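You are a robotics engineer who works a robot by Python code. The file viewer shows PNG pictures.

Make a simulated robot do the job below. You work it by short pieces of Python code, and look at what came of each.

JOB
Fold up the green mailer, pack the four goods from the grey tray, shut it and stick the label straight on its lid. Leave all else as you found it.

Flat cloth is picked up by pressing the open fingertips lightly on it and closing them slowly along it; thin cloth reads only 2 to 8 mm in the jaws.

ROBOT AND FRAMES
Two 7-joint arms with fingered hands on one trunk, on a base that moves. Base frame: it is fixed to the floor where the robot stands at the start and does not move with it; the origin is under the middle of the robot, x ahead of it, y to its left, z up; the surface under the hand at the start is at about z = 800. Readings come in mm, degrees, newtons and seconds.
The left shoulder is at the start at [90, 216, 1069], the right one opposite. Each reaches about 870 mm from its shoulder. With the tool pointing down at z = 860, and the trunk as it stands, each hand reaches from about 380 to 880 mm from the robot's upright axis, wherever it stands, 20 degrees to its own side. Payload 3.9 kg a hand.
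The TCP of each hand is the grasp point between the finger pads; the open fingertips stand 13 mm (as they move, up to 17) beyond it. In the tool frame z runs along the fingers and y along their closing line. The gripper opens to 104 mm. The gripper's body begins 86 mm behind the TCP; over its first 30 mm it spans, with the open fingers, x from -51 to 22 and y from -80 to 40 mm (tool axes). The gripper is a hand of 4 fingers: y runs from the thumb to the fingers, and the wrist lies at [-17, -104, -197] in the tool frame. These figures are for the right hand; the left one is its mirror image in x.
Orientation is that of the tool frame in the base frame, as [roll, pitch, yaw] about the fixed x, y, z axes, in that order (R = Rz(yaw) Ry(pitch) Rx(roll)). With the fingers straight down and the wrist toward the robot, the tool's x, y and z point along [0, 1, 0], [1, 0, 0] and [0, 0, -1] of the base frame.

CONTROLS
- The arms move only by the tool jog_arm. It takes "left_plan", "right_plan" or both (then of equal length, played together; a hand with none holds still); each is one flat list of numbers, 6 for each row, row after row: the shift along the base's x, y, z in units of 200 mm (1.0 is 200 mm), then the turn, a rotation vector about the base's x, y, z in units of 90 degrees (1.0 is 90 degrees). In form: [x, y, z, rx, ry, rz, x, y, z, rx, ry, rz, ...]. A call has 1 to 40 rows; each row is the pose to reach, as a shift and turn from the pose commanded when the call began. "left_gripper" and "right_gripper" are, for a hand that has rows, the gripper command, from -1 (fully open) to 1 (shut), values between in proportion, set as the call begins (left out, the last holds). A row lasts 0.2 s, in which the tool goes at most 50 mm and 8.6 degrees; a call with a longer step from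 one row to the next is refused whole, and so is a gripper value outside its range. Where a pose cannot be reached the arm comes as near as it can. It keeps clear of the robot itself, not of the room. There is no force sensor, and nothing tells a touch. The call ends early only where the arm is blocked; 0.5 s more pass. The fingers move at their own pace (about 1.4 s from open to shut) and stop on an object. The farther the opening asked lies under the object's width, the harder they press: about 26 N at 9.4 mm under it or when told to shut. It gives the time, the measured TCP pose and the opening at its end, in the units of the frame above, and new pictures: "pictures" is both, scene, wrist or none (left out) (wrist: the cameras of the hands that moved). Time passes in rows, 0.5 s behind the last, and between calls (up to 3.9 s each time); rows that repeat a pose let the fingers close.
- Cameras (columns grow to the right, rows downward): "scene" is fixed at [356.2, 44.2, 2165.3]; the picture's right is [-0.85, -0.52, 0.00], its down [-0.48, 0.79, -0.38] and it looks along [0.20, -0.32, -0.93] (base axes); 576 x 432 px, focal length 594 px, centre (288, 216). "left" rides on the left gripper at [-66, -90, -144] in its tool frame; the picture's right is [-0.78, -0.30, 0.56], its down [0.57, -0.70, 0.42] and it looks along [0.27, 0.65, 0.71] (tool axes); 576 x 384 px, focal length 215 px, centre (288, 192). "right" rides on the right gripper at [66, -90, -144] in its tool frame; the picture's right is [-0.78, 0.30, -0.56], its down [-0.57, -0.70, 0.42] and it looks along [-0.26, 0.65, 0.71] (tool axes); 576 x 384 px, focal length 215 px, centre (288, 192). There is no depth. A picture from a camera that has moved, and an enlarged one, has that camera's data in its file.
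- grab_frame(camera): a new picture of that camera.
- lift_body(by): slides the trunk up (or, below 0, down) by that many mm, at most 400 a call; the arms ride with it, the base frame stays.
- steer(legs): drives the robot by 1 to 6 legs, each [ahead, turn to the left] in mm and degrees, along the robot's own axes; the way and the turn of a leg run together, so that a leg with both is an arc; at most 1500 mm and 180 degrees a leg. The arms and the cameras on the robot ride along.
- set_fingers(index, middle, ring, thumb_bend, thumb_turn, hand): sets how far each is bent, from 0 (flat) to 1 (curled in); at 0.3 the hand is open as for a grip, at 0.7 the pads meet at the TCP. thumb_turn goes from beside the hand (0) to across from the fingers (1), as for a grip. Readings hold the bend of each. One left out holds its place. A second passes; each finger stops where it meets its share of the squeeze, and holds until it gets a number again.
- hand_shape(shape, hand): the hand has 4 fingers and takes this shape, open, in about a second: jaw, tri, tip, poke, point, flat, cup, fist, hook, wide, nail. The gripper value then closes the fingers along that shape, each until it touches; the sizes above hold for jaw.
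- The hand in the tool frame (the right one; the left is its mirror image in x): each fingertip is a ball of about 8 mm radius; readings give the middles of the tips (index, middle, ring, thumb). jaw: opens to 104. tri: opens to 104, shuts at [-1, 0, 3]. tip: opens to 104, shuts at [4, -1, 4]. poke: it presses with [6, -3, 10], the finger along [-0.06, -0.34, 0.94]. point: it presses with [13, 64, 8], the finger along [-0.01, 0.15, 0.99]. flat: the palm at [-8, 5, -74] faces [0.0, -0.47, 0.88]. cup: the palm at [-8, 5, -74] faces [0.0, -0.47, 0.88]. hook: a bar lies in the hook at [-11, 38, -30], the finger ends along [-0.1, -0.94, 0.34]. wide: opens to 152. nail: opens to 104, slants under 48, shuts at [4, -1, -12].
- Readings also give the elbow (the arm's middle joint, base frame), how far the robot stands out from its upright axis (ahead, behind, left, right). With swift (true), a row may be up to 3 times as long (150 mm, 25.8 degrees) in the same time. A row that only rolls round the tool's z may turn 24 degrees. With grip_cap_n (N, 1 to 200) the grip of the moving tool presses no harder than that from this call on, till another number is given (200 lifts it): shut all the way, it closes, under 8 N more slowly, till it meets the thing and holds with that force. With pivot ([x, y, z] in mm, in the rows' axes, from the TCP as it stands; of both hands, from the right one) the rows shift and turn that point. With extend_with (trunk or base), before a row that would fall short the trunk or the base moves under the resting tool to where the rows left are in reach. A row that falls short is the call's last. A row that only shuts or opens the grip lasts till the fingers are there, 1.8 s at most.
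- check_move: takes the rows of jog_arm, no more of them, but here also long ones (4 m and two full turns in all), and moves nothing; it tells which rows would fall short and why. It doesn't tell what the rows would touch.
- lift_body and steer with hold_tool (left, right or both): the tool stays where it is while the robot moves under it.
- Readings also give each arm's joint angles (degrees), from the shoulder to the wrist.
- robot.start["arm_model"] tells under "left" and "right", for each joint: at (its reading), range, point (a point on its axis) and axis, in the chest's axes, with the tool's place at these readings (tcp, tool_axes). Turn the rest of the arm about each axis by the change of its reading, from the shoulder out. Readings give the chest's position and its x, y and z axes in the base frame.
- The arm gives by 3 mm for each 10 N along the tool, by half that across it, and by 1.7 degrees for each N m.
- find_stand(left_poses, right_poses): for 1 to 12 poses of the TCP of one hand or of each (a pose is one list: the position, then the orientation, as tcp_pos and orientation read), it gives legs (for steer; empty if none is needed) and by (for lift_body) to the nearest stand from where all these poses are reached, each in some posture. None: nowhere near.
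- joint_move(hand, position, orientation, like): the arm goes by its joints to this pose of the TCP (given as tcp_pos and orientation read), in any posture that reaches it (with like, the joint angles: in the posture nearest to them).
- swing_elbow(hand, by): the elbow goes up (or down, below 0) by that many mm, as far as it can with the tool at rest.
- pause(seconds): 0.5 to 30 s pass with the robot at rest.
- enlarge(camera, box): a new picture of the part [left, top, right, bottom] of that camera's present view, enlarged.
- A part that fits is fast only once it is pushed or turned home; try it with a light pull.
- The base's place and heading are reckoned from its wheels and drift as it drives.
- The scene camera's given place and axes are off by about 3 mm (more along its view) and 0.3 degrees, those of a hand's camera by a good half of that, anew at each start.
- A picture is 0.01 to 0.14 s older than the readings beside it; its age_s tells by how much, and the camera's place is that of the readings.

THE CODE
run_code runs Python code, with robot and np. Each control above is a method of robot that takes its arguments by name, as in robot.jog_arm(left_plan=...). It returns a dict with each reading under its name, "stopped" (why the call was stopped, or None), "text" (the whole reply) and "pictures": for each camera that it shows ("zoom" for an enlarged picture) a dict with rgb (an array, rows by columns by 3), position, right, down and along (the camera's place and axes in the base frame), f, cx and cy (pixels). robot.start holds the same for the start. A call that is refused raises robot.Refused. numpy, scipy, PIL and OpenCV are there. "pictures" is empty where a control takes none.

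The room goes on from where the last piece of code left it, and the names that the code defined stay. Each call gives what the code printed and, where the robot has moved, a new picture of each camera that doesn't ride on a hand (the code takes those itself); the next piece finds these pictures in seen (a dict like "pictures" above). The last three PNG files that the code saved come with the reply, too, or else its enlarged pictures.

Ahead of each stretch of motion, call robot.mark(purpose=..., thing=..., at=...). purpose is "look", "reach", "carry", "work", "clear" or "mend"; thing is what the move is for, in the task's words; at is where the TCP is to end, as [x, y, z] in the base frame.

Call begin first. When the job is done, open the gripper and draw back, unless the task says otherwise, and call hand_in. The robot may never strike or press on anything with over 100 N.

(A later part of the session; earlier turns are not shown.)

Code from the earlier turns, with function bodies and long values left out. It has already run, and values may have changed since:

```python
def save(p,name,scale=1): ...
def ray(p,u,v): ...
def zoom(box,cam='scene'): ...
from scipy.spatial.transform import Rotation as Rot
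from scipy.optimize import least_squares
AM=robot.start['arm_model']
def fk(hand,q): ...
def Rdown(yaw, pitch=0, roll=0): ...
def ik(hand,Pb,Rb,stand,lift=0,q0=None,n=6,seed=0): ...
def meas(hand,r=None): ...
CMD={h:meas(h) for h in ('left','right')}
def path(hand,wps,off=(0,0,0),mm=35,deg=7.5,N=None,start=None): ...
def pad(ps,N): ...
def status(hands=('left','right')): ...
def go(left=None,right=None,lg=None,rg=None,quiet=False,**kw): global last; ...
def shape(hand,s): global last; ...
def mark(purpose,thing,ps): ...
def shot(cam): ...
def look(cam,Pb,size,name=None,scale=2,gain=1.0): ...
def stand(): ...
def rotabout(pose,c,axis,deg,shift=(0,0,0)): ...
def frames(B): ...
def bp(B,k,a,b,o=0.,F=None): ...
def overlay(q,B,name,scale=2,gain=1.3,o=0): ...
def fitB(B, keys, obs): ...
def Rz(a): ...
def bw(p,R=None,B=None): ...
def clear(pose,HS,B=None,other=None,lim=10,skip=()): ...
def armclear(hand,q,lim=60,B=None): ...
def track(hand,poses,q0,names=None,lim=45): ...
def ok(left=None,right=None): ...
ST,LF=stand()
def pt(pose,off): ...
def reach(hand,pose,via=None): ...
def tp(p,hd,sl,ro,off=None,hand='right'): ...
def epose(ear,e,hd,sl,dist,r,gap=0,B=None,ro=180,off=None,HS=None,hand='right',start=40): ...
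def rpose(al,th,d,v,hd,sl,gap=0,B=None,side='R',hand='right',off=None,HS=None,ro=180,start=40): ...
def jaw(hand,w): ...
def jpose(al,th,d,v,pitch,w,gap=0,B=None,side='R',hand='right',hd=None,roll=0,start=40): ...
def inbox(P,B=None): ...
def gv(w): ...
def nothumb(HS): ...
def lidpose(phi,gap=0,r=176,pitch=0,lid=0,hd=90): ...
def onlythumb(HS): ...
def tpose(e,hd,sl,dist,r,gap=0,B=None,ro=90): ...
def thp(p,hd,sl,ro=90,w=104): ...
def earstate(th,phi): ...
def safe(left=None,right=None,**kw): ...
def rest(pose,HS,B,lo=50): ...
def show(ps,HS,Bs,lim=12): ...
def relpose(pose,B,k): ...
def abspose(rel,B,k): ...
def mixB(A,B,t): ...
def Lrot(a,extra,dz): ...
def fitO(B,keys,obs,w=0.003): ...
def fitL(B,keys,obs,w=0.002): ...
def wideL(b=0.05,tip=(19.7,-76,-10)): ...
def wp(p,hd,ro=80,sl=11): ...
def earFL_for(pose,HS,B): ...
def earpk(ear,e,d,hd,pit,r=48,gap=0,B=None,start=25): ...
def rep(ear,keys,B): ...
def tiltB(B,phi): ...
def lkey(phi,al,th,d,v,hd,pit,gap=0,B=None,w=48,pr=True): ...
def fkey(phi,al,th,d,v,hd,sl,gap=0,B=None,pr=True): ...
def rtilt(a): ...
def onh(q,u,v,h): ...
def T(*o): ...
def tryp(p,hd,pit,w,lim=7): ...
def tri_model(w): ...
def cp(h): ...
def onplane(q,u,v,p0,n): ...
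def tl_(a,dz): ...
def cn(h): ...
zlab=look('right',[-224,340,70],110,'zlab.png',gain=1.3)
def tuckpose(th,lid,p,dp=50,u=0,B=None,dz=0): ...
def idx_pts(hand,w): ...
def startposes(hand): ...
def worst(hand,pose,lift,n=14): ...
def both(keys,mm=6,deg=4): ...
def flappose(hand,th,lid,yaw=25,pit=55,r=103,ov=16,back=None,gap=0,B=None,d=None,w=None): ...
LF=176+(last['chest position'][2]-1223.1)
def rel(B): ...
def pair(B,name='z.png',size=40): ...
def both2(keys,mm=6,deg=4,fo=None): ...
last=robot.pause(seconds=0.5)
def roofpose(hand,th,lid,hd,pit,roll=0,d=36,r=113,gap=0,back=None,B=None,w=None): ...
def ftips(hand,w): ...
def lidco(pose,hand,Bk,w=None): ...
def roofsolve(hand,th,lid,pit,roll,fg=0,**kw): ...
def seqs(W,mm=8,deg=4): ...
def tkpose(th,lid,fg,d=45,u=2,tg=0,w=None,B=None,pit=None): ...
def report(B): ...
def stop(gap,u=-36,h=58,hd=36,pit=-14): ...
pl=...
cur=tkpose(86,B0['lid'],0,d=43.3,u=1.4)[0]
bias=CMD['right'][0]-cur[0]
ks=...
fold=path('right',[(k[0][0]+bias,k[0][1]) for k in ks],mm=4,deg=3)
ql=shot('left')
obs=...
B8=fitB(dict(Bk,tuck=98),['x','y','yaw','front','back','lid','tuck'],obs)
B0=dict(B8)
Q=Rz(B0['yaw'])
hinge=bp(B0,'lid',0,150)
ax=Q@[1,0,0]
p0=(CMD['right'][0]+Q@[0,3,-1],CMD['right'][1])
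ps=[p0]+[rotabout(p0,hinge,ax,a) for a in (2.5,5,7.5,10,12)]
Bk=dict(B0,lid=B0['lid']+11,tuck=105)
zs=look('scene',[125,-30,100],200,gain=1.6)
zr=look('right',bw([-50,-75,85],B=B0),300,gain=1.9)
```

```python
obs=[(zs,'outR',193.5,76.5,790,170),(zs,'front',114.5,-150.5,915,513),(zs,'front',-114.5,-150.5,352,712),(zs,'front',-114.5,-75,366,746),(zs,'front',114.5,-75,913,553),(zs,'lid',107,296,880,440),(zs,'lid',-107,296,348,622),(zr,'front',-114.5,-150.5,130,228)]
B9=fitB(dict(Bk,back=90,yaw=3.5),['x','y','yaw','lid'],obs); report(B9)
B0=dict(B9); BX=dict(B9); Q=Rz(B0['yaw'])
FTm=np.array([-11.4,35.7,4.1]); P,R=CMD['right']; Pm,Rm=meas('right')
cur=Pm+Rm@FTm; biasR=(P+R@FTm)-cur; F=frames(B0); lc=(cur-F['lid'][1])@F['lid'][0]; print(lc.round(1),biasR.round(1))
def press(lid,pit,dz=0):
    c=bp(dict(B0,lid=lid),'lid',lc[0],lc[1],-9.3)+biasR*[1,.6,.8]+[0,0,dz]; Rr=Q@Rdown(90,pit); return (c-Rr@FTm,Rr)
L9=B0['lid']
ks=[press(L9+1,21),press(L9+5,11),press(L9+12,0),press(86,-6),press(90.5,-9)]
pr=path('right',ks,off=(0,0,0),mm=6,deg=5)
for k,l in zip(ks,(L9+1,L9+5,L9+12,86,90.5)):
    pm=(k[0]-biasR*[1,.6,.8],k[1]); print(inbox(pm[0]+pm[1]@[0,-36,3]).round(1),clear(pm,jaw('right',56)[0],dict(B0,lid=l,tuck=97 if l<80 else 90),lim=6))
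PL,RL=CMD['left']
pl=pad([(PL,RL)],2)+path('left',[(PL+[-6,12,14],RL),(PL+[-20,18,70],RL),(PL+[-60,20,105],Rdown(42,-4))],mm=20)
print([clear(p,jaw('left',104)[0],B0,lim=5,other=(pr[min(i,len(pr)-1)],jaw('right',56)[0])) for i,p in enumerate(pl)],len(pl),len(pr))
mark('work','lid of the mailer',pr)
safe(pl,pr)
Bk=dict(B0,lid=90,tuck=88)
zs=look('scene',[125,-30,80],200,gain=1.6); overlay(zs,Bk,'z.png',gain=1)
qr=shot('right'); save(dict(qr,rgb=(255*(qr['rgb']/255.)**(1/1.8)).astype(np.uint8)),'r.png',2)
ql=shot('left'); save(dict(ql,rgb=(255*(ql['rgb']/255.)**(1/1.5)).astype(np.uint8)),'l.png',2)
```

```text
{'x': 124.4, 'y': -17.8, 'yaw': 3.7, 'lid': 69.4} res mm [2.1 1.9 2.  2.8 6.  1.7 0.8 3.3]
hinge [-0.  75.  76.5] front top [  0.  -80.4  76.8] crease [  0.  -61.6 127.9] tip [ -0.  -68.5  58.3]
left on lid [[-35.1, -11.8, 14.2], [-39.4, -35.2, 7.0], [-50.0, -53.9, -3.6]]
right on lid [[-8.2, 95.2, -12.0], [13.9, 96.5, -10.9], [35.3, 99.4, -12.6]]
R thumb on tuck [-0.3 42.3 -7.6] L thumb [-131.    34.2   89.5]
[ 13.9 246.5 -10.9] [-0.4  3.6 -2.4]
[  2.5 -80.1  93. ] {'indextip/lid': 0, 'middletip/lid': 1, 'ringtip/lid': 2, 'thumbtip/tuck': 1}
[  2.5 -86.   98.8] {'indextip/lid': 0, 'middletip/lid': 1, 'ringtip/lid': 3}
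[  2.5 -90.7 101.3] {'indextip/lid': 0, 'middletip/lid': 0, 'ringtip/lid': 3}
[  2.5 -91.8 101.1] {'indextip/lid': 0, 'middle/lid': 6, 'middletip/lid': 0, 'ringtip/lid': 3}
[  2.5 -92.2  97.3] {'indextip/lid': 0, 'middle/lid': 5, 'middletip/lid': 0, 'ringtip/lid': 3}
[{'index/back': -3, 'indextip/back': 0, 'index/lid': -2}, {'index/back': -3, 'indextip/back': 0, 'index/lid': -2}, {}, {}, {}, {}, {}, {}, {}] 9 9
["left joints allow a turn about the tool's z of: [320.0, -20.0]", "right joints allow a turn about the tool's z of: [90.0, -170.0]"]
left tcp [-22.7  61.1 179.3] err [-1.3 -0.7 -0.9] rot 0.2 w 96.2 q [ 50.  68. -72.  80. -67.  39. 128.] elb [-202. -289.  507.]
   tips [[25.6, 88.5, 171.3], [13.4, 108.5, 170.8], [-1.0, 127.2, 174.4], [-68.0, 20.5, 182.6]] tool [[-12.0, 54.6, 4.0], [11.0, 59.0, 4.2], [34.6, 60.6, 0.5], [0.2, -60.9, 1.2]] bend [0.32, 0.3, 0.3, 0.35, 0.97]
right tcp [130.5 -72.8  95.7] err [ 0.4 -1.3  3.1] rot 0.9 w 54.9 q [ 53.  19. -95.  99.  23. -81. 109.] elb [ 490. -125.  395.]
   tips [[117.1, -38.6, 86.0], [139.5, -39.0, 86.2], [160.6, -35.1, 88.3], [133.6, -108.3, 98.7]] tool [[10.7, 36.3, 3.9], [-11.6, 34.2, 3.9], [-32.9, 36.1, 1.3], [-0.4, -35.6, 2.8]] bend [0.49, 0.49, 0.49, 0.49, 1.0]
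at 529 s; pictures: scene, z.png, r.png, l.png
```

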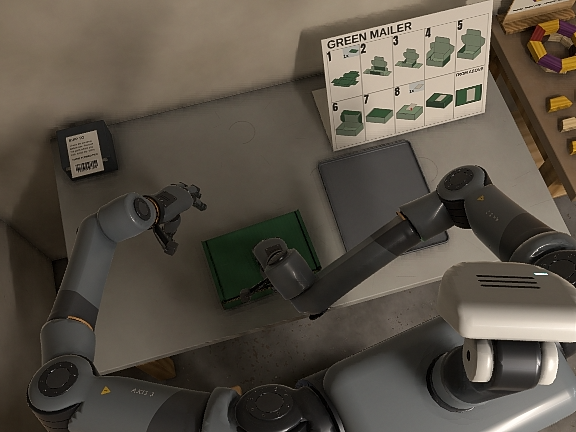

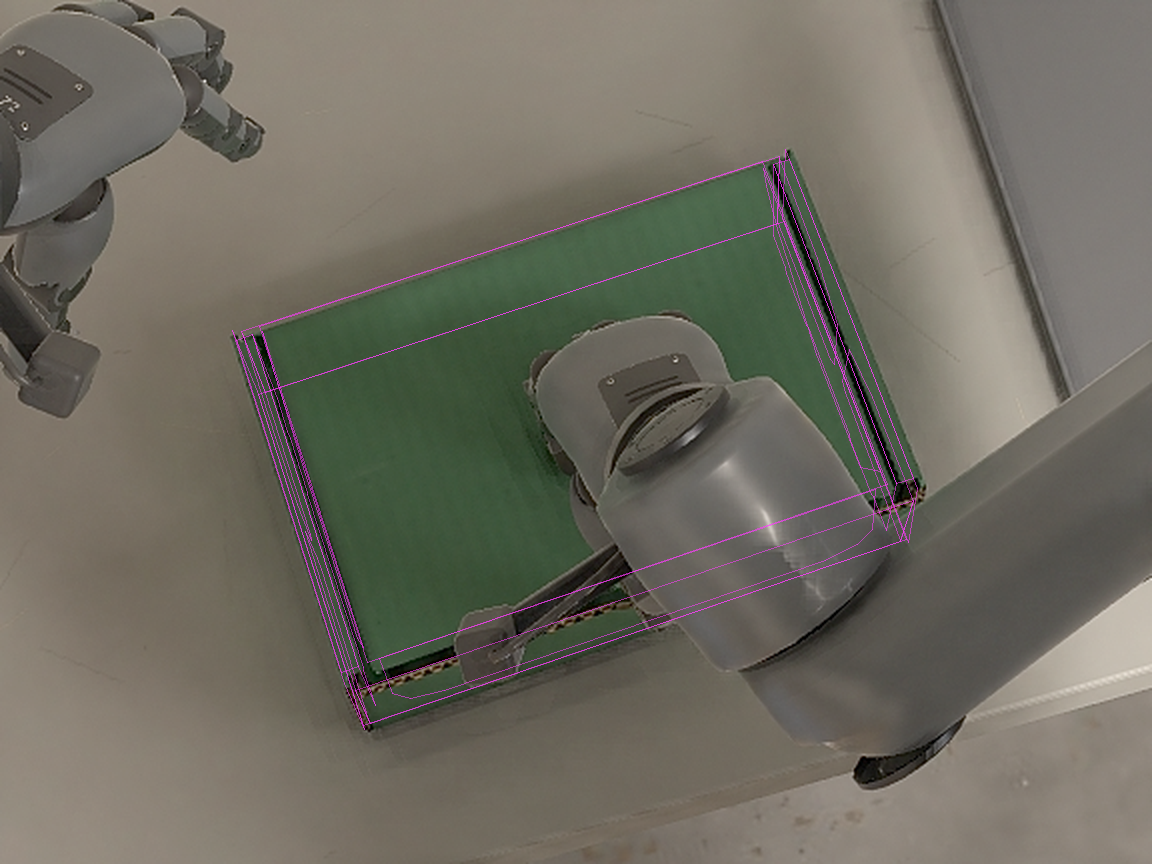

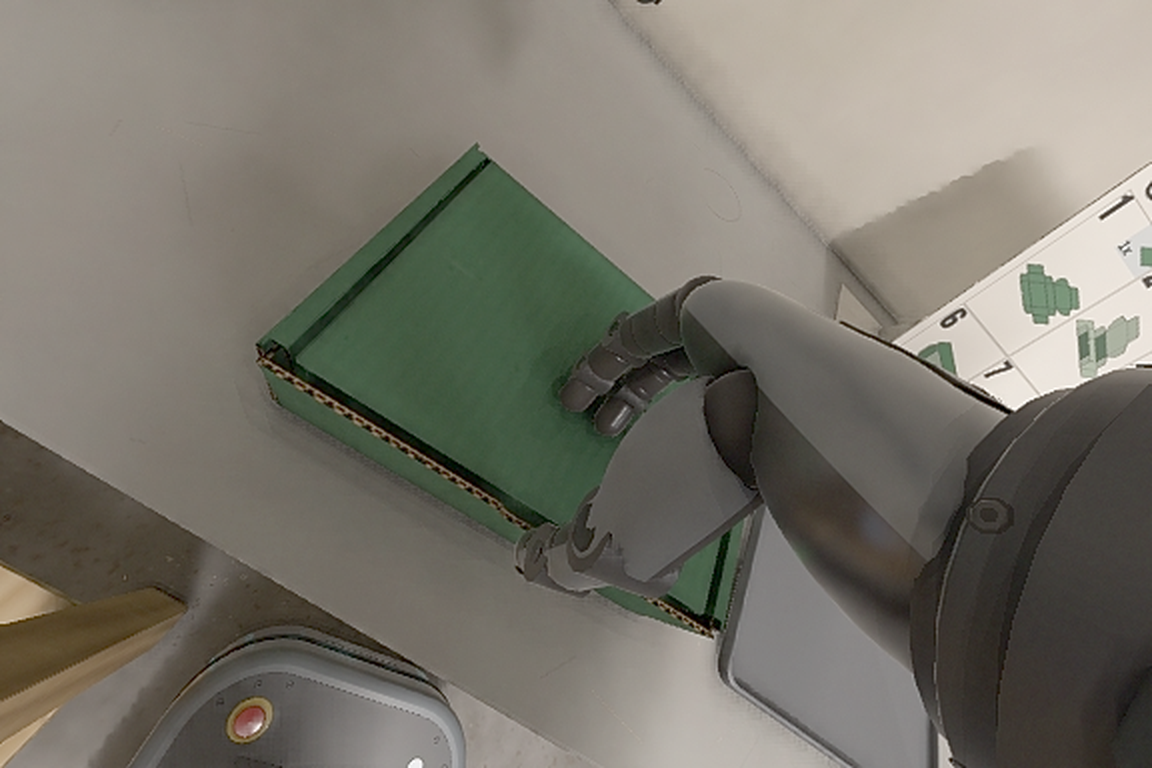

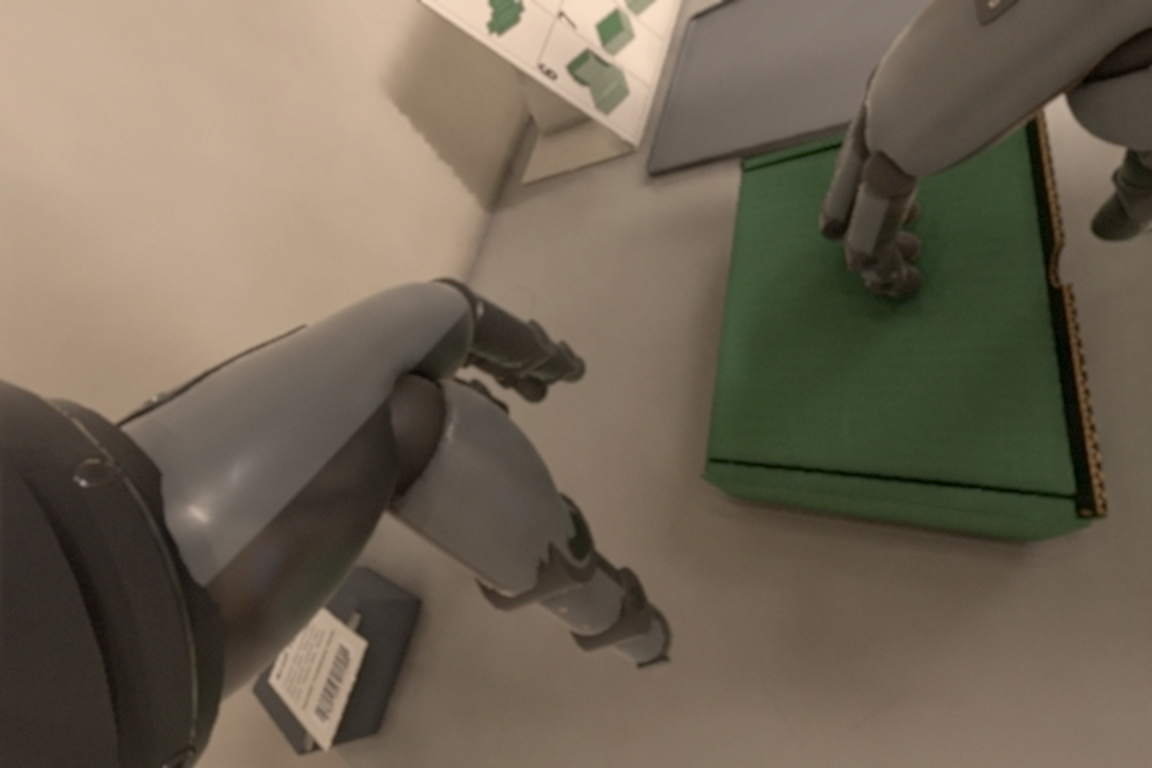

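```python
zz=zoom([400,70,490,137]); save(dict(zz,rgb=(255*(zz['rgb']/255.)**(1/1.2)).astype(np.uint8)),'z.png',2)
q0=last['left_joint angles']
def tryik(hand,P,R,lift,n=4):
    global LF
    L_=LF; LF=lift
    o=ik(hand,np.array(P,float),R,ST,lift,q0=last[hand+'_joint angles'],n=n)[0]
    s=(round(o[0],1),o[2].round().tolist(),'elb',o[3][3].round().tolist(),'wr',o[3][5].round().tolist(),armclear(hand,o[2],40)); LF=L_; return s
for lift in (60,120,176):
    for hd in (90,105):
        for pit in (50,60):
            print('pick',lift,hd,pit,tryik('left',[-224,306,74],Rdown(hd,pit),lift))
for lift in (120,176,314):
    for v in (-65,75):
        print('lay',lift,v,tryik('left',[143,v,110],Rdown(93.7,62),lift),tryik('left',[143,v,110],Rdown(108.7,62),lift))
```

```text
pick 60 90 50 (np.float64(0.0), [43.0, 45.0, -40.0, 51.0, 42.0, 9.0, 20.0], 'elb', [-139.0, -242.0, 179.0], 'wr', [-241.0, 88.0, 120.0], {})
pick 60 90 60 (np.float64(0.0), [43.0, 43.0, -41.0, 46.0, 51.0, 23.0, 12.0], 'elb', [-128.0, -237.0, 171.0], 'wr', [-241.0, 84.0, 82.0], {'fore/table': 29})
pick 60 105 50 (np.float64(0.0), [38.0, 20.0, 4.0, 49.0, -23.0, -2.0, 40.0], 'elb', [-50.0, -227.0, 116.0], 'wr', [-184.0, 91.0, 120.0], {'elbow/table': 38, 'fore/table': 30, 'upper/table2': 22, 'elbow/table2': 22})
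pick 60 105 60 (np.float64(0.0), [36.0, 17.0, 10.0, 58.0, 41.0, 1.0, -29.0], 'elb', [-39.0, -233.0, 106.0], 'wr', [-183.0, 87.0, 82.0], {'upper/table2': 11, 'elbow/table2': 11})
pick 120 90 50 (np.float64(0.0), [50.0, 42.0, -60.0, 37.0, 60.0, 22.0, 17.0], 'elb', [-117.0, -217.0, 246.0], 'wr', [-241.0, 88.0, 120.0], {})
pick 120 90 60 (np.float64(3.1), [57.0, 35.0, -93.0, 21.0, 89.0, 42.0, 18.0], 'elb', [-78.0, -190.0, 244.0], 'wr', [-238.0, 82.0, 84.0], {'fore/table': 24})
pick 120 105 50 (np.float64(0.0), [40.0, 16.0, 10.0, 47.0, 23.0, -1.0, -13.0], 'elb', [-32.0, -219.0, 176.0], 'wr', [-184.0, 91.0, 120.0], {})
pick 120 105 60 (np.float64(0.0), [39.0, 27.0, -16.0, 45.0, 64.0, 18.0, -28.0], 'elb', [-75.0, -232.0, 187.0], 'wr', [-183.0, 87.0, 82.0], {})
pick 176 90 50 (np.float64(13.1), [57.0, 33.0, -96.0, 21.0, 90.0, 33.0, 19.0], 'elb', [-74.0, -190.0, 295.0], 'wr', [-229.0, 80.0, 130.0], {})
pick 176 90 60 (np.float64(25.0), [54.0, 32.0, -88.0, 21.0, 90.0, 41.0, 12.0], 'elb', [-70.0, -196.0, 283.0], 'wr', [-221.0, 68.0, 104.0], {})
pick 176 105 50 (np.float64(0.0), [44.0, 28.0, -25.0, 34.0, 74.0, 14.0, -29.0], 'elb', [-69.0, -210.0, 263.0], 'wr', [-184.0, 91.0, 120.0], {})
pick 176 105 60 (np.float64(8.8), [52.0, 27.0, -63.0, 21.0, 91.0, 36.0, -11.0], 'elb', [-51.0, -190.0, 277.0], 'wr', [-178.0, 82.0, 90.0], {})
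lay 120 -65 (np.float64(0.0), [-3.0, 51.0, -62.0, 123.0, -88.0, -65.0, 110.0], 'elb', [-151.0, -460.0, 162.0], 'wr', [141.0, -288.0, 110.0], {'elbow/table2': -5, 'fore/table2': -35}) (np.float64(0.0), [-13.0, 32.0, -56.0, 118.0, -95.0, -69.0, 99.0], 'elb', [-67.0, -497.0, 111.0], 'wr', [198.0, -281.0, 110.0], {'upper/table2': -11, 'elbow/table2': -41, 'fore/table2': -7})
lay 120 75 (np.float64(0.0), [6.0, 34.0, -47.0, 105.0, -82.0, -48.0, 107.0], 'elb', [-92.0, -399.0, 117.0], 'wr', [141.0, -148.0, 110.0], {'fore/table': 9, 'upper/table2': -5, 'elbow/table2': -36, 'fore/table2': -30}) (np.float64(0.0), [6.0, 21.0, -49.0, 100.0, -83.0, -62.0, 98.0], 'elb', [-36.0, -390.0, 93.0], 'wr', [198.0, -141.0, 110.0], {'fore/table': 4, 'upper/table2': -29, 'elbow/table2': -42, 'fore/table2': 13})
lay 176 -65 (np.float64(0.0), [-5.0, 47.0, -62.0, 113.0, -94.0, -65.0, 118.0], 'elb', [-136.0, -465.0, 206.0], 'wr', [141.0, -288.0, 110.0], {'elbow/table2': 26, 'fore/table2': -19}) (np.float64(0.0), [-11.0, 31.0, -58.0, 108.0, -98.0, -72.0, 108.0], 'elb', [-67.0, -490.0, 165.0], 'wr', [198.0, -281.0, 110.0], {'elbow/table2': -4, 'fore/table2': -13})
lay 176 75 (np.float64(0.0), [10.0, 35.0, -54.0, 96.0, -86.0, -53.0, 119.0], 'elb', [-99.0, -383.0, 179.0], 'wr', [141.0, -148.0, 110.0], {'fore/table': 14, 'elbow/table2': 9, 'fore/table2': -10}) (np.float64(0.0), [7.0, 22.0, -52.0, 91.0, -87.0, -65.0, 108.0], 'elb', [-39.0, -385.0, 150.0], 'wr', [198.0, -141.0, 110.0], {'fore/table': 9, 'upper/table2': 28, 'elbow/table2': -10, 'fore/table2': 2})
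lay 314 -65 (np.float64(0.0), [-27.0, 16.0, -43.0, 101.0, 48.0, 45.0, -50.0], 'elb', [17.0, -557.0, 300.0], 'wr', [141.0, -288.0, 110.0], {}) (np.float64(0.1), [-23.0, 13.0, -48.0, 98.0, 62.0, 60.0, -65.0], 'elb', [31.0, -534.0, 289.0], 'wr', [198.0, -281.0, 110.0], {})
lay 314 75 (np.float64(0.0), [-7.0, 7.0, -36.0, 85.0, 56.0, 38.0, -52.0], 'elb', [37.0, -444.0, 271.0], 'wr', [141.0, -148.0, 110.0], {}) (np.float64(0.0), [14.0, 16.0, -61.0, 59.0, -91.0, -72.0, 132.0], 'elb', [-7.0, -350.0, 287.0], 'wr', [198.0, -141.0, 110.0], {'fore/table': 23})
at 531 s; pictures: z.png
```

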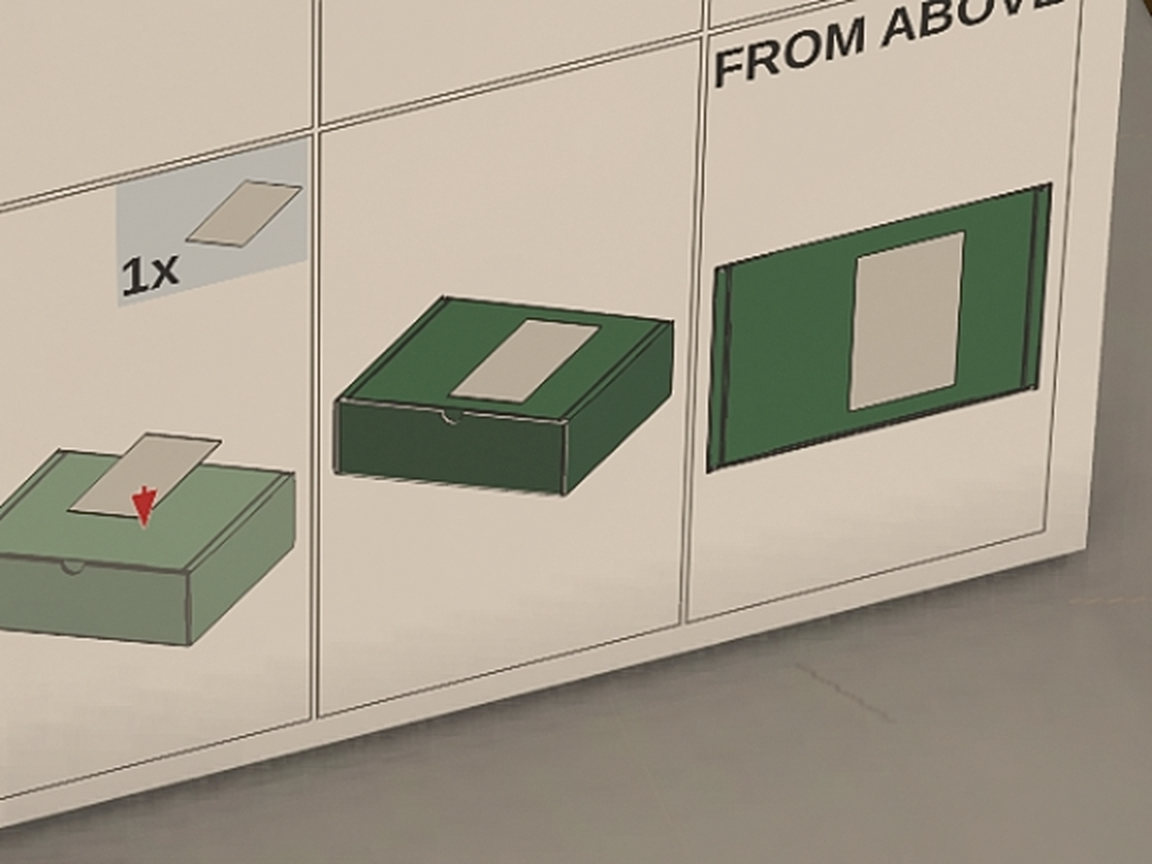

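```python
for hd in (93.7,103.7):
    for pit in (55,62,70):
        tgt=(np.array([146,-62,112.]),Rdown(hd,pit))
        print(hd,pit,reach('left',tgt,via=[(np.array([-60,60,200.]),Rdown(hd,50)),(np.array([0,-20,200.]),Rdown(hd,pit))])[:200])
print(T((zlab,151,270),(zs,0,0)) if False else '')
o=ray(zlab,0,0)
for nm,(x,y) in dict(FL=(151,270),FR=(602,620),BR=(1055,402),BL=(697,98)).items(): print(nm,onh(zlab,x/2,y/2,74.3).round(1))
for nm,(x,y) in dict(barFL=(215,177),barBL=(254,165),barFR=(773,618),barBR=(804,603),topFR=(855,638),topFL=(213,128)).items(): print(nm,onh(zlab,x/2,y/2,73).round(1))
zl=look('left',[-224,330,70],110,'zl.png',gain=1.3)
zs=look('scene',[-224,350,70],80,'z.png',gain=1.3)
```

```text
93.7 55 every row is in reach
left fingertips at the last pose, as now bent (base frame): [[607.0, -308.0, 954.0], [624.0, -291.0, 958.0], [637.0, -271.0, 960.0], [561.0, -255.0, 861.0]]
93.7 62 every row is in reach
left fingertips at the last pose, as now bent (base frame): [[603.0, -304.0, 958.0], [619.0, -288.0, 962.0], [633.0, -268.0, 964.0], [566.0, -259.0, 857.0]]
93.7 70 every row is in reach
left fingertips at the last pose, as now bent (base frame): [[598.0, -300.0, 962.0], [613.0, -283.0, 966.0], [627.0, -263.0, 968.0], [572.0, -264.0, 854.0]]
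103.7 55 every row is in reach
left fingertips at the last pose, as now bent (base frame): [[613.0, -304.0, 954.0], [626.0, -285.0, 958.0], [636.0, -263.0, 960.0], [558.0, -260.0, 861.0]]
103.7 62 every row is in reach
left fingertips at the last pose, as now bent (base frame): [[608.0, -301.0, 958.0], [621.0, -282.0, 962.0], [630.0, -260.0, 964.0], [564.0, -263.0, 857.0]]
103.7 70 every row is in reach
left fingertips at the last pose, as now bent (base frame): [[602.0, -298.0, 962.0], [614.0, -279.0, 966.0], [624.0, -256.0, 968.0], [570.0, -267.0, 854.0]]

FL [-261.3  296.8   74.3]
FR [-184.9  296.9   74.3]
BR [-186.   412.5   74.3]
BL [-262.6  412.7   74.3]
barFL [-273.8  321.9   73. ]
barBL [-274.   329.4   73. ]
barFR [-174.   322.2   73. ]
barBR [-174.   329.6   73. ]
topFR [-164.9  330.7   73. ]
topFL [-281.7  330.1   73. ]
at 534 s; pictures: scene, zl.png, z.png
```

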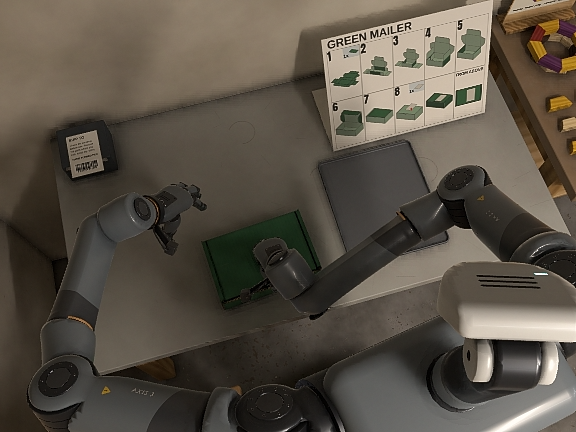

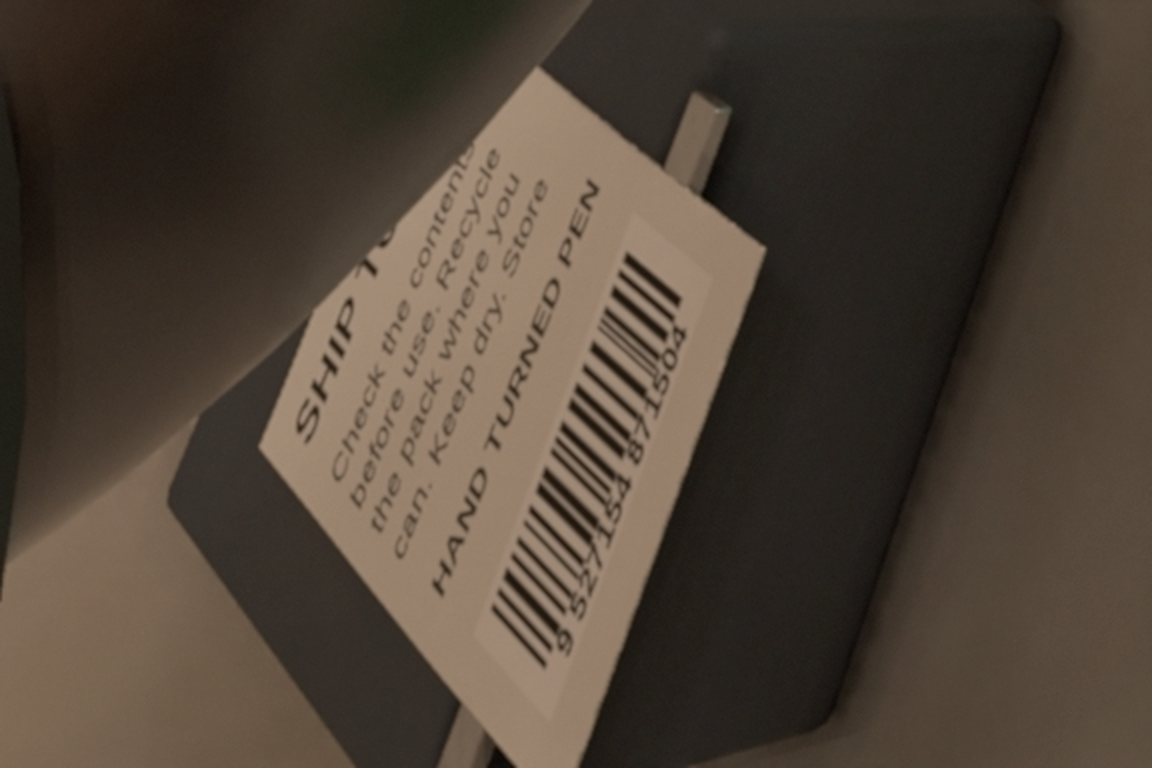

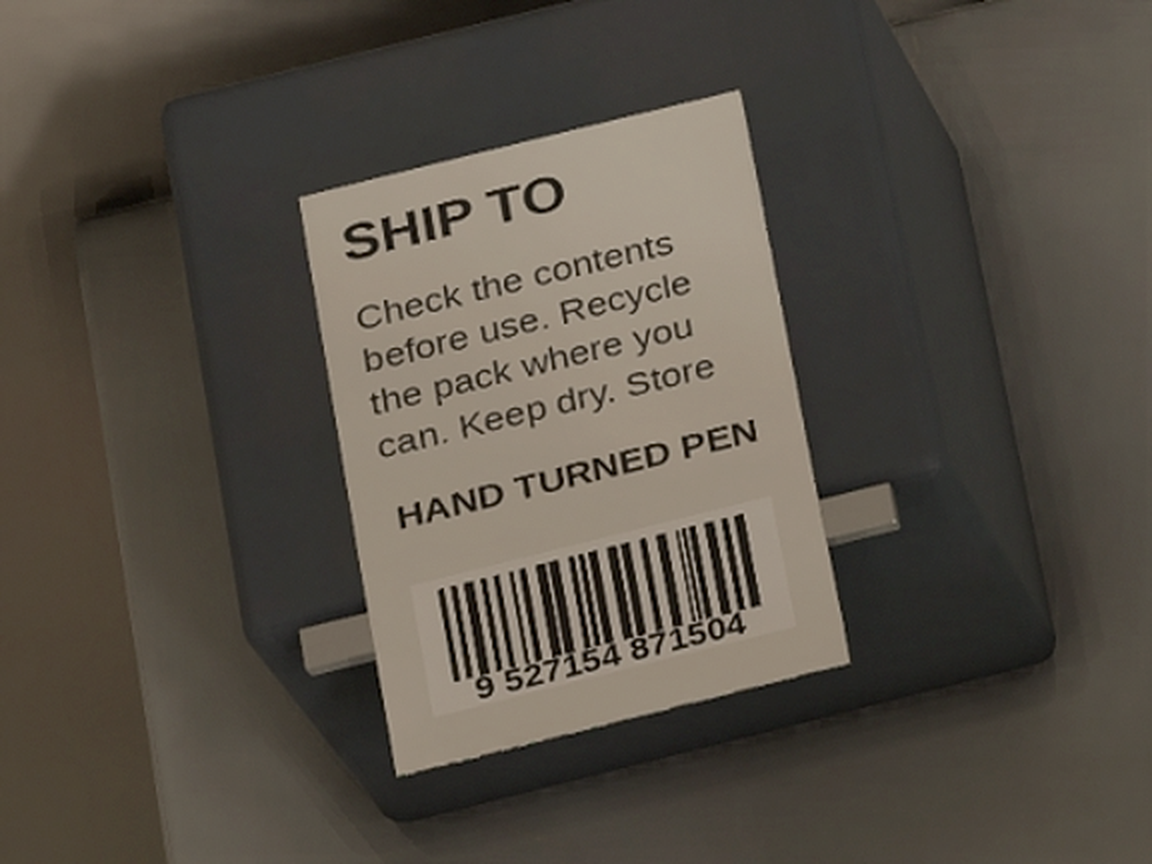

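```python
LC={}
LC['FL']=T((zlab,151,270),(zs,396,776)); LC['FR']=T((zlab,602,620),(zs,850,661),(zl,766,248)); LC['BR']=T((zlab,1055,402),(zs,739,90),(zl,539,66)); LC['BL']=T((zlab,697,98),(zs,298,197),(zl,259,446))
print(LC)
P,R=CMD['right']
RW=(np.array([320.,15,165]),Rdown(160,-5))
pr=[(P+[0,0,-1.5],R),(P+[0,0,-3],R),(P+[0,0,-3],R),(P+[0,0,4],R)]+path('right',[(P+[8,0,35],R),(np.array([230,-25,165.]),Rdown(130,-5)),RW],start=(P+[0,0,4],R),mm=30)
RPK=Rdown(95,56)
PRE=(np.array([-219.,245,78+204]),RPK)
pl=path('left',[(np.array([-110,130,250.]),Rdown(65,22)),PRE],mm=30,N=len(pr))
print(len(pl),len(pr),ok(pl,pr))
track('left',pl[::4]+[PRE],last['left_joint angles']); track('right',pr[::4]+[RW],last['right_joint angles']);
```

```text
{'FL': (array([-261.8,  295.4,   73.6]), [5.7, 4.9]), 'FR': (array([-186.7,  296.5,   71.8]), [6.6, 3.8, 6.2]), 'BR': (array([-198.7,  427.2,   48.5]), [23.8, 21.3, 28.1]), 'BL': (array([-263.2,  409.9,   74. ]), [7.0, 3.4, 5.7])}
14 14 every row is in reach
0 0.0 [ 56.  73. -84.  82. -52.  30. 120.] elb [-207. -290.  536.] wr [-120.    8.  388.] {}
1 0.0 [ 47.  79. -78.  86. -13.  15.  90.] elb [-222. -328.  534.] wr [-184.  -13.  394.] {}
2 0.0 [ 24.  67. -44.  87.  33.   1.  34.] elb [-208. -355.  453.] wr [-210.  -16.  365.] {}
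3 0.0 [ 20.  38. -15.  72.  34.   3.   6.] elb [-126. -326.  355.] wr [-216.   11.  318.] {}
4 0.0 [ 23.  34. -11.  68.  40.   6.  -4.] elb [-110. -308.  350.] wr [-216.   23.  305.] {}
0 0.0 [ 36.  14. -81.  95.   8. -86.  94.] elb [ 496. -183.  331.] wr [ 152. -143.  302.] {}
1 0.0 [ 43.  19. -84. 103.  15. -89.  99.] elb [ 507. -151.  359.] wr [ 159. -143.  336.] {}
2 0.0 [ 32.  37. -70. 117.  15. -72.  59.] elb [ 609. -186.  360.] wr [272. -95. 364.] {}
3 0.0 [ 26.  52. -55. 120.  44. -56.  11.] elb [ 678. -207.  398.] wr [382. -20. 370.] {}
4 0.0 [ 27.  55. -53. 119.  55. -54.  -3.] elb [ 689. -205.  413.] wr [407.   1. 370.] {}
at 536 s; pictures: scene
```

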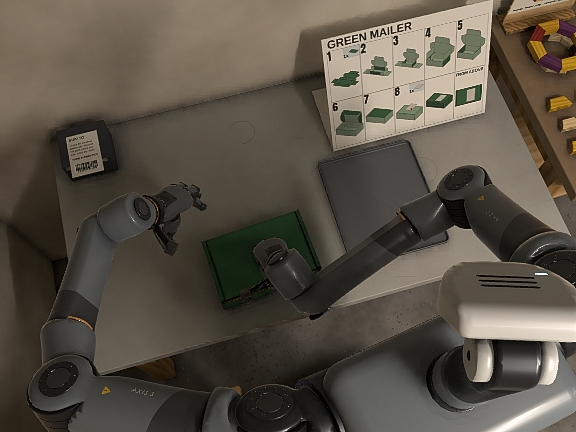

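```python
zl0=look('left',bw([-20,-20,78]),260,'l0.png',gain=1.7)
mark('work','lid of the mailer',P+[0,0,-3])
go(None,[(P+[0,0,-1.5],R),(P+[0,0,-3.5],R)])
zr0=look('right',bw([-90,-50,78]),200,gain=1.9)
mark('clear','lid of the mailer',P+[0,0,12])
go(None,[(P+[0,0,2],R),(P+[0,0,12],R)])
zl1=look('left',bw([-20,-20,78]),260,'l1.png',gain=1.7)
zr=look('right',bw([-90,-50,78]),200,'r.png',gain=1.9)
```

```text
["right joints allow a turn about the tool's z of: [80.0, -170.0]"]
right tcp [131.5 -71.5  94.7] err [ 1.3 -0.   5.6] rot 0.9 w 56.2 q [ 53.  19. -94.  98.  23. -81. 108.] elb [ 492. -126.  391.]
   tips [[118.8, -38.1, 85.4], [139.5, -35.9, 85.0], [161.6, -33.8, 87.2], [134.5, -107.0, 97.9]] tool [[10.1, 35.4, 3.5], [-10.7, 36.1, 3.7], [-32.9, 36.1, 1.3], [-0.4, -35.6, 2.8]] bend [0.48, 0.48, 0.49, 0.49, 1.0]
["right joints allow a turn about the tool's z of: [90.0, -180.0]"]
right tcp [131.  -73.1 106.5] err [ 0.9 -1.6  1.9] rot 0.8 w 55.6 q [ 54.  20. -94. 101.  24. -82. 108.] elb [ 494. -120.  399.]
   tips [[118.5, -39.6, 97.1], [139.2, -37.5, 96.8], [161.3, -35.5, 99.2], [134.0, -108.6, 109.7]] tool [[10.1, 35.4, 3.5], [-10.7, 36.1, 3.7], [-32.9, 36.1, 1.3], [-0.4, -35.6, 2.8]] bend [0.49, 0.48, 0.49, 0.49, 1.0]
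at 540 s; pictures: scene, l0.png, l1.png, r.png
```

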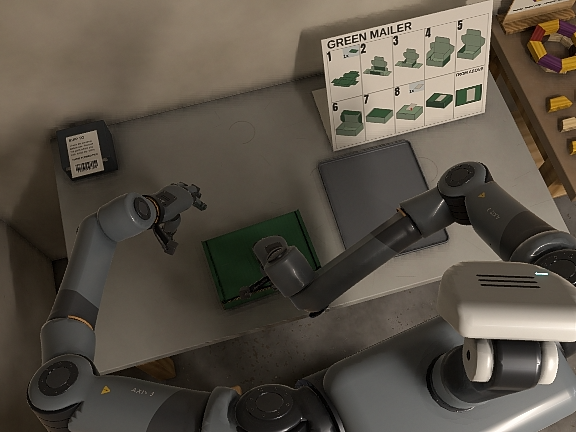

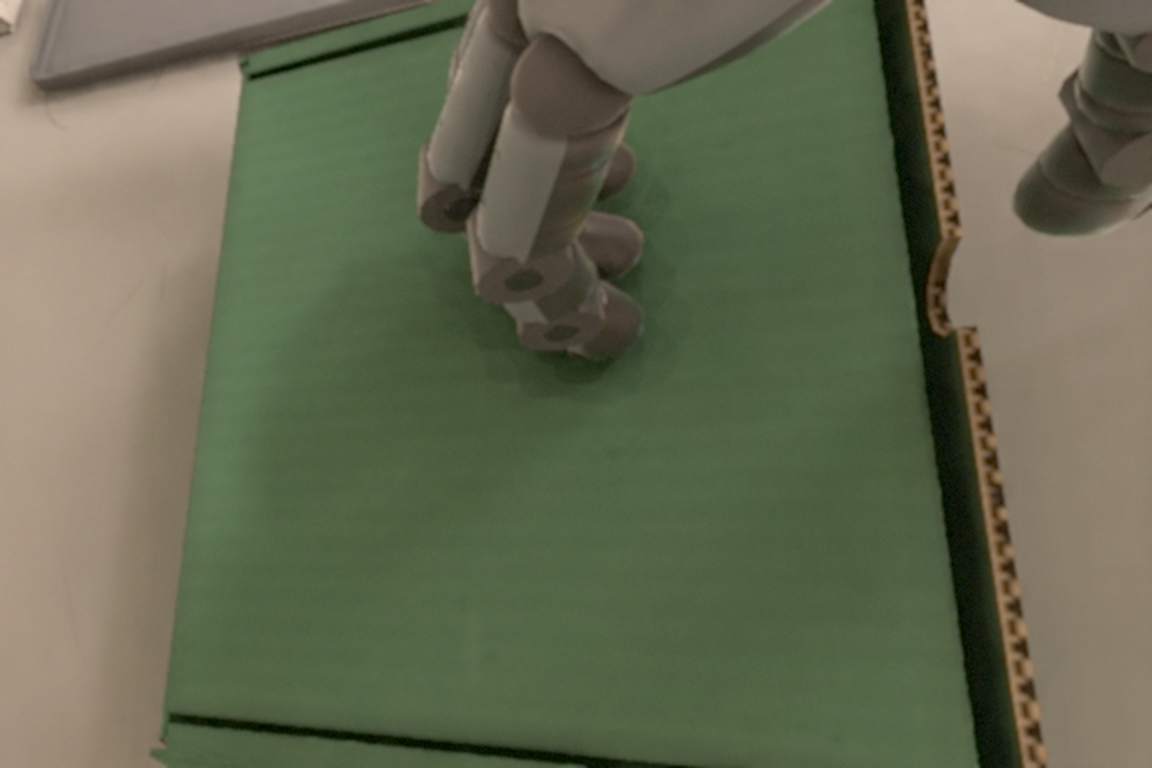

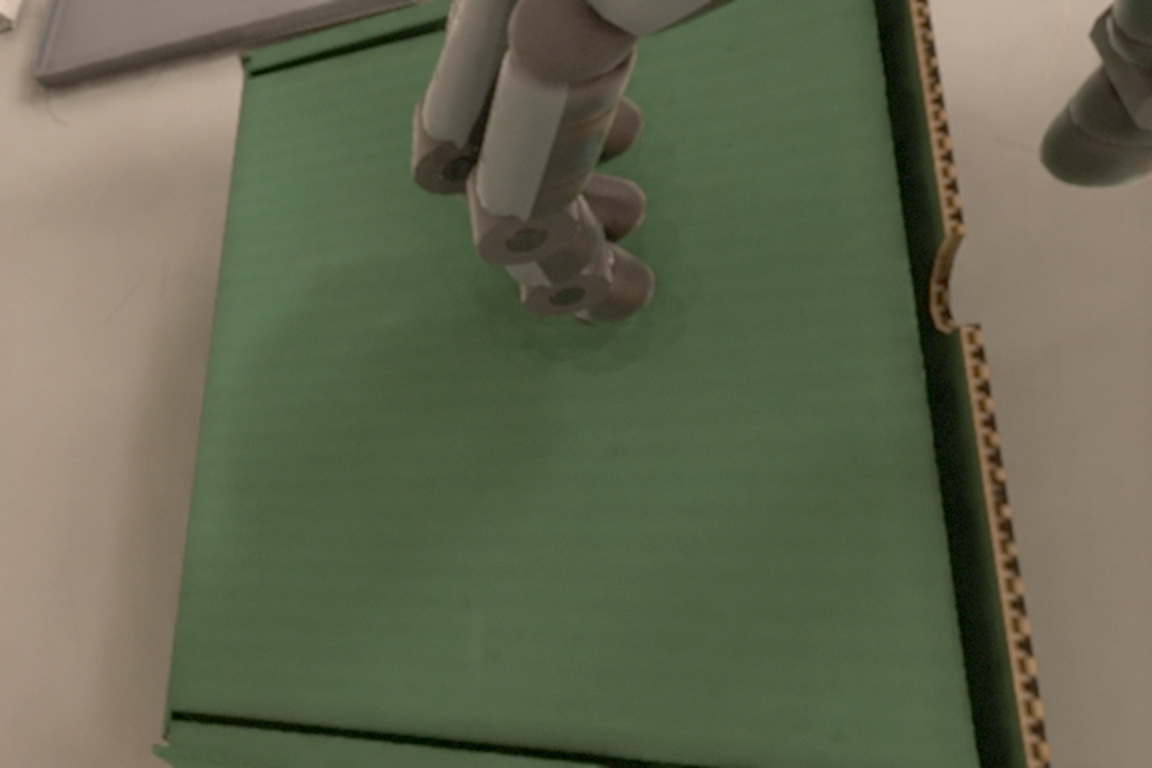

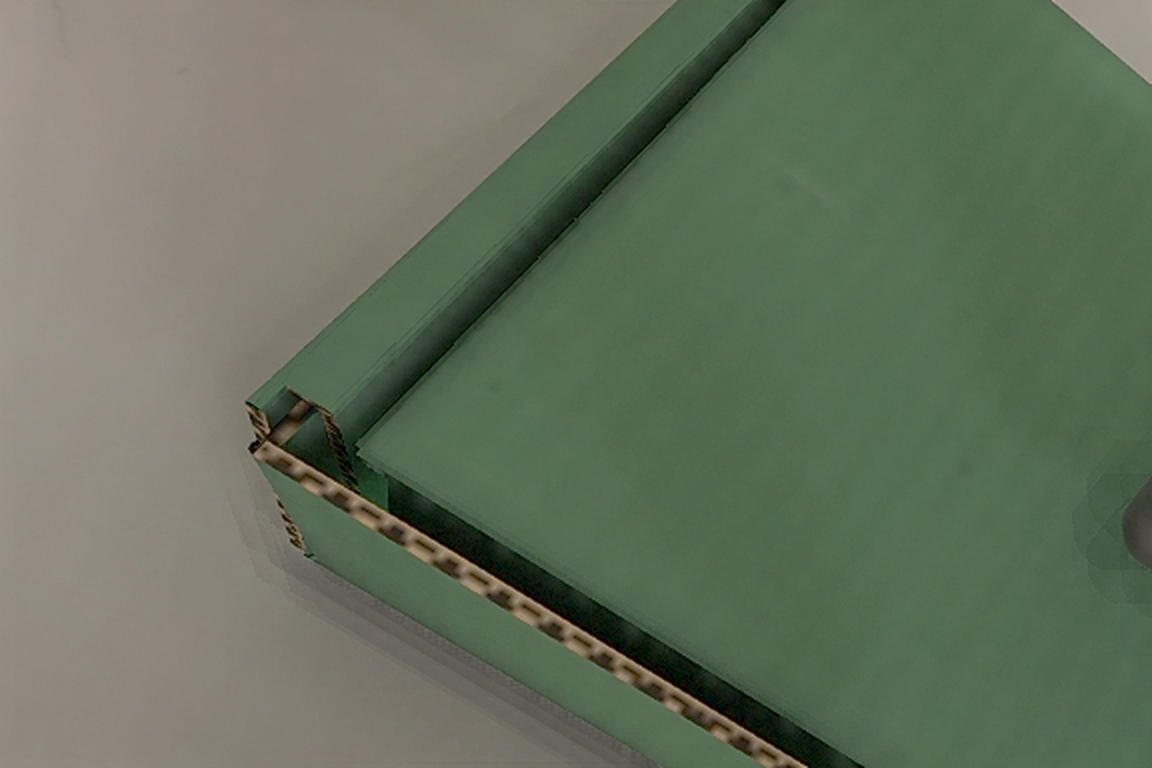

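```python
P,R=CMD['right']
pr=path('right',[(P+[8,0,25],R),(np.array([230,-25,165.]),Rdown(130,-5)),RW],mm=30)
pl=path('left',[(np.array([-110,130,250.]),Rdown(65,22)),PRE],mm=30,N=len(pr))
mark('reach','label',np.array([-224,307,76.]))
shape('left','tri'); print(last['left_fingertips'],last['left_bend'])
safe(pl,pr,lg=gv(26))
print(armclear('left',np.array(last['left_joint angles']),90))
LF0=LF; LF=LF0-204
for h,pose in (('left',(PRE[0]-[0,0,204],PRE[1])),('right',RW)):
    o=ik(h,pose[0],pose[1],ST,LF,q0=last[h+'_joint angles'],n=1)[0]; print(h,o[0],o[2].round(),o[3][3].round(),armclear(h,o[2],70))
print('left as is',armclear('left',np.array(last['left_joint angles']),70))
LF=LF0
```

```text
[[-12.0, 54.6, 4.0], [11.0, 59.0, 4.2], [30.0, -8.3, -48.9], [0.2, -60.9, 1.2]] [0.32, 0.3, 0.92, 0.34, 0.97]
["left joints allow a turn about the tool's z of: [80.0, -50.0]", "right joints allow a turn about the tool's z of: [150.0, 0.0]"]
left tcp [-217.1  246.4  282.2] err [1.9 1.4 0.2] rot 0.4 w 23.5 q [ 26.  21.   7.  52. -34.  18.  50.] elb [ -60. -281.  335.]
   tips [[-209.5, 261.4, 296.5], [-229.5, 260.0, 296.5], [-242.6, 195.3, 306.7], [-215.7, 236.2, 263.3]] tool [[-8.8, 19.9, 3.8], [11.3, 20.0, 4.2], [30.1, -7.0, -53.9], [-0.6, -21.4, 2.1]] bend [0.6, 0.6, 0.95, 0.61, 1.0]
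right tcp [320.8  14.7 167.2] err [ 0.8 -0.3  2.2] rot 0.7 w 55.7 q [  79.   65. -114.  119.   52.  -20.   29.] elb [ 660. -119.  585.]
   tips [[284.5, 16.9, 160.3], [290.8, 36.7, 160.0], [298.1, 57.7, 162.3], [354.6, 3.2, 167.9]] tool [[10.1, 35.4, 3.5], [-10.7, 36.1, 3.7], [-32.9, 36.1, 1.3], [-0.4, -35.6, 2.8]] bend [0.49, 0.48, 0.49, 0.49, 1.0]
{}
left 0.002103262624699079 [ 24.  25.  -0.  56. -17.  14.  41.] [ -76. -292.  132.] {'elbow/table': 48, 'fore/table': 19, 'upper/table2': 10, 'elbow/table2': 10}
right 0.03286690700394888 [ 59.  77. -56. 133.  87. -57.   7.] [ 717. -169.  371.] {}
left as is {'elbow/table': 42, 'fore/table': 11, 'upper/table2': 9, 'elbow/table2': 9}
at 544 s; pictures: scene
```

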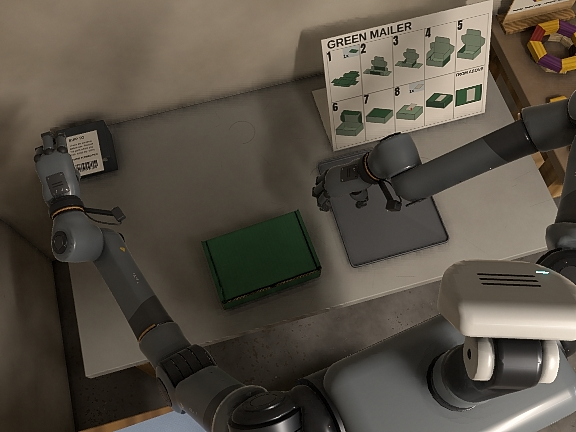

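```python
def lowest(hand,pose,lift):
    global LF
    L_=LF; LF=lift; rg=np.array(AM[hand]['range']); x,y,th=ST; Rc=Rot.from_euler('z',th,degrees=True).as_matrix(); c=np.array([x,y,246.5+lift])
    P=Rc.T@(pose[0]-c); R=Rc.T@pose[1]; q=np.array(last[hand+'_joint angles'],float)
    def f(q):
        p_,R_,pts=fk(hand,q); return np.r_[(p_-P),Rot.from_matrix(R_@R.T).as_rotvec()*200,(pts[3][2]+600)*.01]
    r=least_squares(f,q,bounds=(rg[:,0],rg[:,1])); q=r.x; pts=fk(hand,q)[2]@Rc.T+c
    s=(round(np.linalg.norm(r.fun[:6]),1),q.round().tolist(),pts[3].round().tolist(),armclear(hand,q,60)); LF=L_; return s
for lift in (130,145,160):
    for hd,pit in ((95,54),(102,54)):
        print(lift,hd,pit,'pre',lowest('left',(np.array([-220,270,78.]),Rdown(hd,pit)),lift))
        print(lift,hd,pit,'pick',lowest('left',(np.array([-224,307,76.]),Rdown(hd,pit)),lift))
```

```text
130 95 54 pre (np.float64(0.0), [33.0, 20.0, 8.0, 41.0, -32.0, 20.0, 46.0], [-56.0, -250.0, 170.0], {'fore/table': 22, 'upper/table2': 54, 'elbow/table2': 54})
130 95 54 pick (np.float64(0.1), [45.0, 29.0, -25.0, 28.0, 24.0, 22.0, 20.0], [-73.0, -210.0, 220.0], {'fore/table': 45})
130 102 54 pre (np.float64(0.0), [30.0, 13.0, 20.0, 65.0, 64.0, -12.0, -60.0], [-29.0, -259.0, 151.0], {'upper/table2': 33, 'elbow/table2': 33})
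130 102 54 pick (np.float64(0.1), [40.0, 23.0, -7.0, 40.0, 32.0, 11.0, -5.0], [-58.0, -222.0, 196.0], {})
145 95 54 pre (np.float64(0.1), [33.0, 22.0, 3.0, 39.0, -20.0, 21.0, 38.0], [-59.0, -248.0, 188.0], {'fore/table': 29})
145 95 54 pick (np.float64(0.2), [49.0, 30.0, -45.0, 23.0, 48.0, 27.0, 15.0], [-71.0, -199.0, 247.0], {'fore/table': 51})
145 102 54 pre (np.float64(0.0), [30.0, 19.0, 2.0, 52.0, 15.0, 8.0, 3.0], [-49.0, -262.0, 172.0], {'upper/table2': 53, 'elbow/table2': 53})
145 102 54 pick (np.float64(0.1), [42.0, 24.0, -12.0, 35.0, 36.0, 15.0, -5.0], [-59.0, -216.0, 218.0], {})
160 95 54 pre (np.float64(0.1), [34.0, 23.0, -3.0, 36.0, -8.0, 22.0, 31.0], [-62.0, -245.0, 207.0], {'fore/table': 35})
160 95 54 pick (np.float64(3.5), [56.0, 32.0, -84.0, 21.0, 88.0, 34.0, 10.0], [-68.0, -189.0, 276.0], {'fore/table': 58})
160 102 54 pre (np.float64(0.0), [31.0, 19.0, 1.0, 48.0, 14.0, 11.0, 4.0], [-48.0, -257.0, 190.0], {})
160 102 54 pick (np.float64(0.1), [45.0, 26.0, -24.0, 29.0, 47.0, 20.0, -5.0], [-60.0, -206.0, 245.0], {})
at 544 s; pictures: none, as the robot has not moved
```

```python
z0=last['chest position'][2]
last=robot.lift_body(by=-170,hold_tool='right'); print(last['stopped']); LF=176+(last['chest position'][2]-1223.1); print(LF)
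CMD['left']=(CMD['left'][0]+[0,0,last['chest position'][2]-z0],CMD['left'][1])
status()
RPK=Rdown(100,54)
PRE2=(np.array([-219.5,272,78.]),RPK)
safe(path('left',[PRE2],mm=14),None)
print(armclear('left',np.array(last['left_joint angles']),70))
ql=shot('left'); save(ql,'l.png',2)
zl=look('left',[-224,305,74],230,'zl.png',gain=1.3)
zs=look('scene',[-224,320,70],90,'z.png',gain=1.3)
```

```text
None
142.0
left tcp [-218.3  244.7  112.5] err [ 0.7 -0.3  3. ] rot 0.4 w 23.5 q [ 26.  21.   7.  52. -35.  18.  51.] elb [ -62. -284.  165.]
   tips [[-210.7, 259.7, 126.8], [-230.7, 258.3, 126.8], [-243.8, 193.7, 137.0], [-216.9, 234.6, 93.6]] tool [[-8.8, 19.9, 3.8], [11.3, 20.0, 4.2], [30.1, -7.0, -53.9], [-0.6, -21.4, 2.1]] bend [0.6, 0.6, 0.95, 0.61, 1.0]
right tcp [319.8  14.9 166.4] err [-0.2 -0.1  1.4] rot 0.7 w 55.7 q [ 106.   78. -112.  132.   92.  -32.    8.] elb [ 684. -161.  518.]
   tips [[283.5, 17.1, 159.5], [289.9, 36.9, 159.2], [297.1, 57.9, 161.6], [353.6, 3.3, 167.0]] tool [[10.1, 35.4, 3.5], [-10.7, 36.1, 3.7], [-32.9, 36.1, 1.3], [-0.4, -35.6, 2.8]] bend [0.49, 0.48, 0.49, 0.49, 1.0]
["left joints allow a turn about the tool's z of: [40.0, -160.0]"]
left tcp [-220.2  271.6   79.8] err [-0.7 -0.4  1.8] rot 0.2 w 23.5 q [ 35.  14.  16.  40. -32.  18.  37.] elb [ -29. -242.  179.]
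   tips [[-214.1, 287.7, 93.6], [-234.0, 284.6, 93.5], [-241.6, 219.5, 106.0], [-217.8, 260.9, 61.3]] tool [[-8.8, 19.9, 3.8], [11.3, 20.0, 4.2], [30.1, -7.0, -53.9], [-0.6, -21.4, 2.1]] bend [0.6, 0.6, 0.95, 0.61, 1.0]
{'fore/table': 31, 'upper/table2': 67, 'elbow/table2': 67}
at 549 s; pictures: scene, l.png, zl.png, z.png
```

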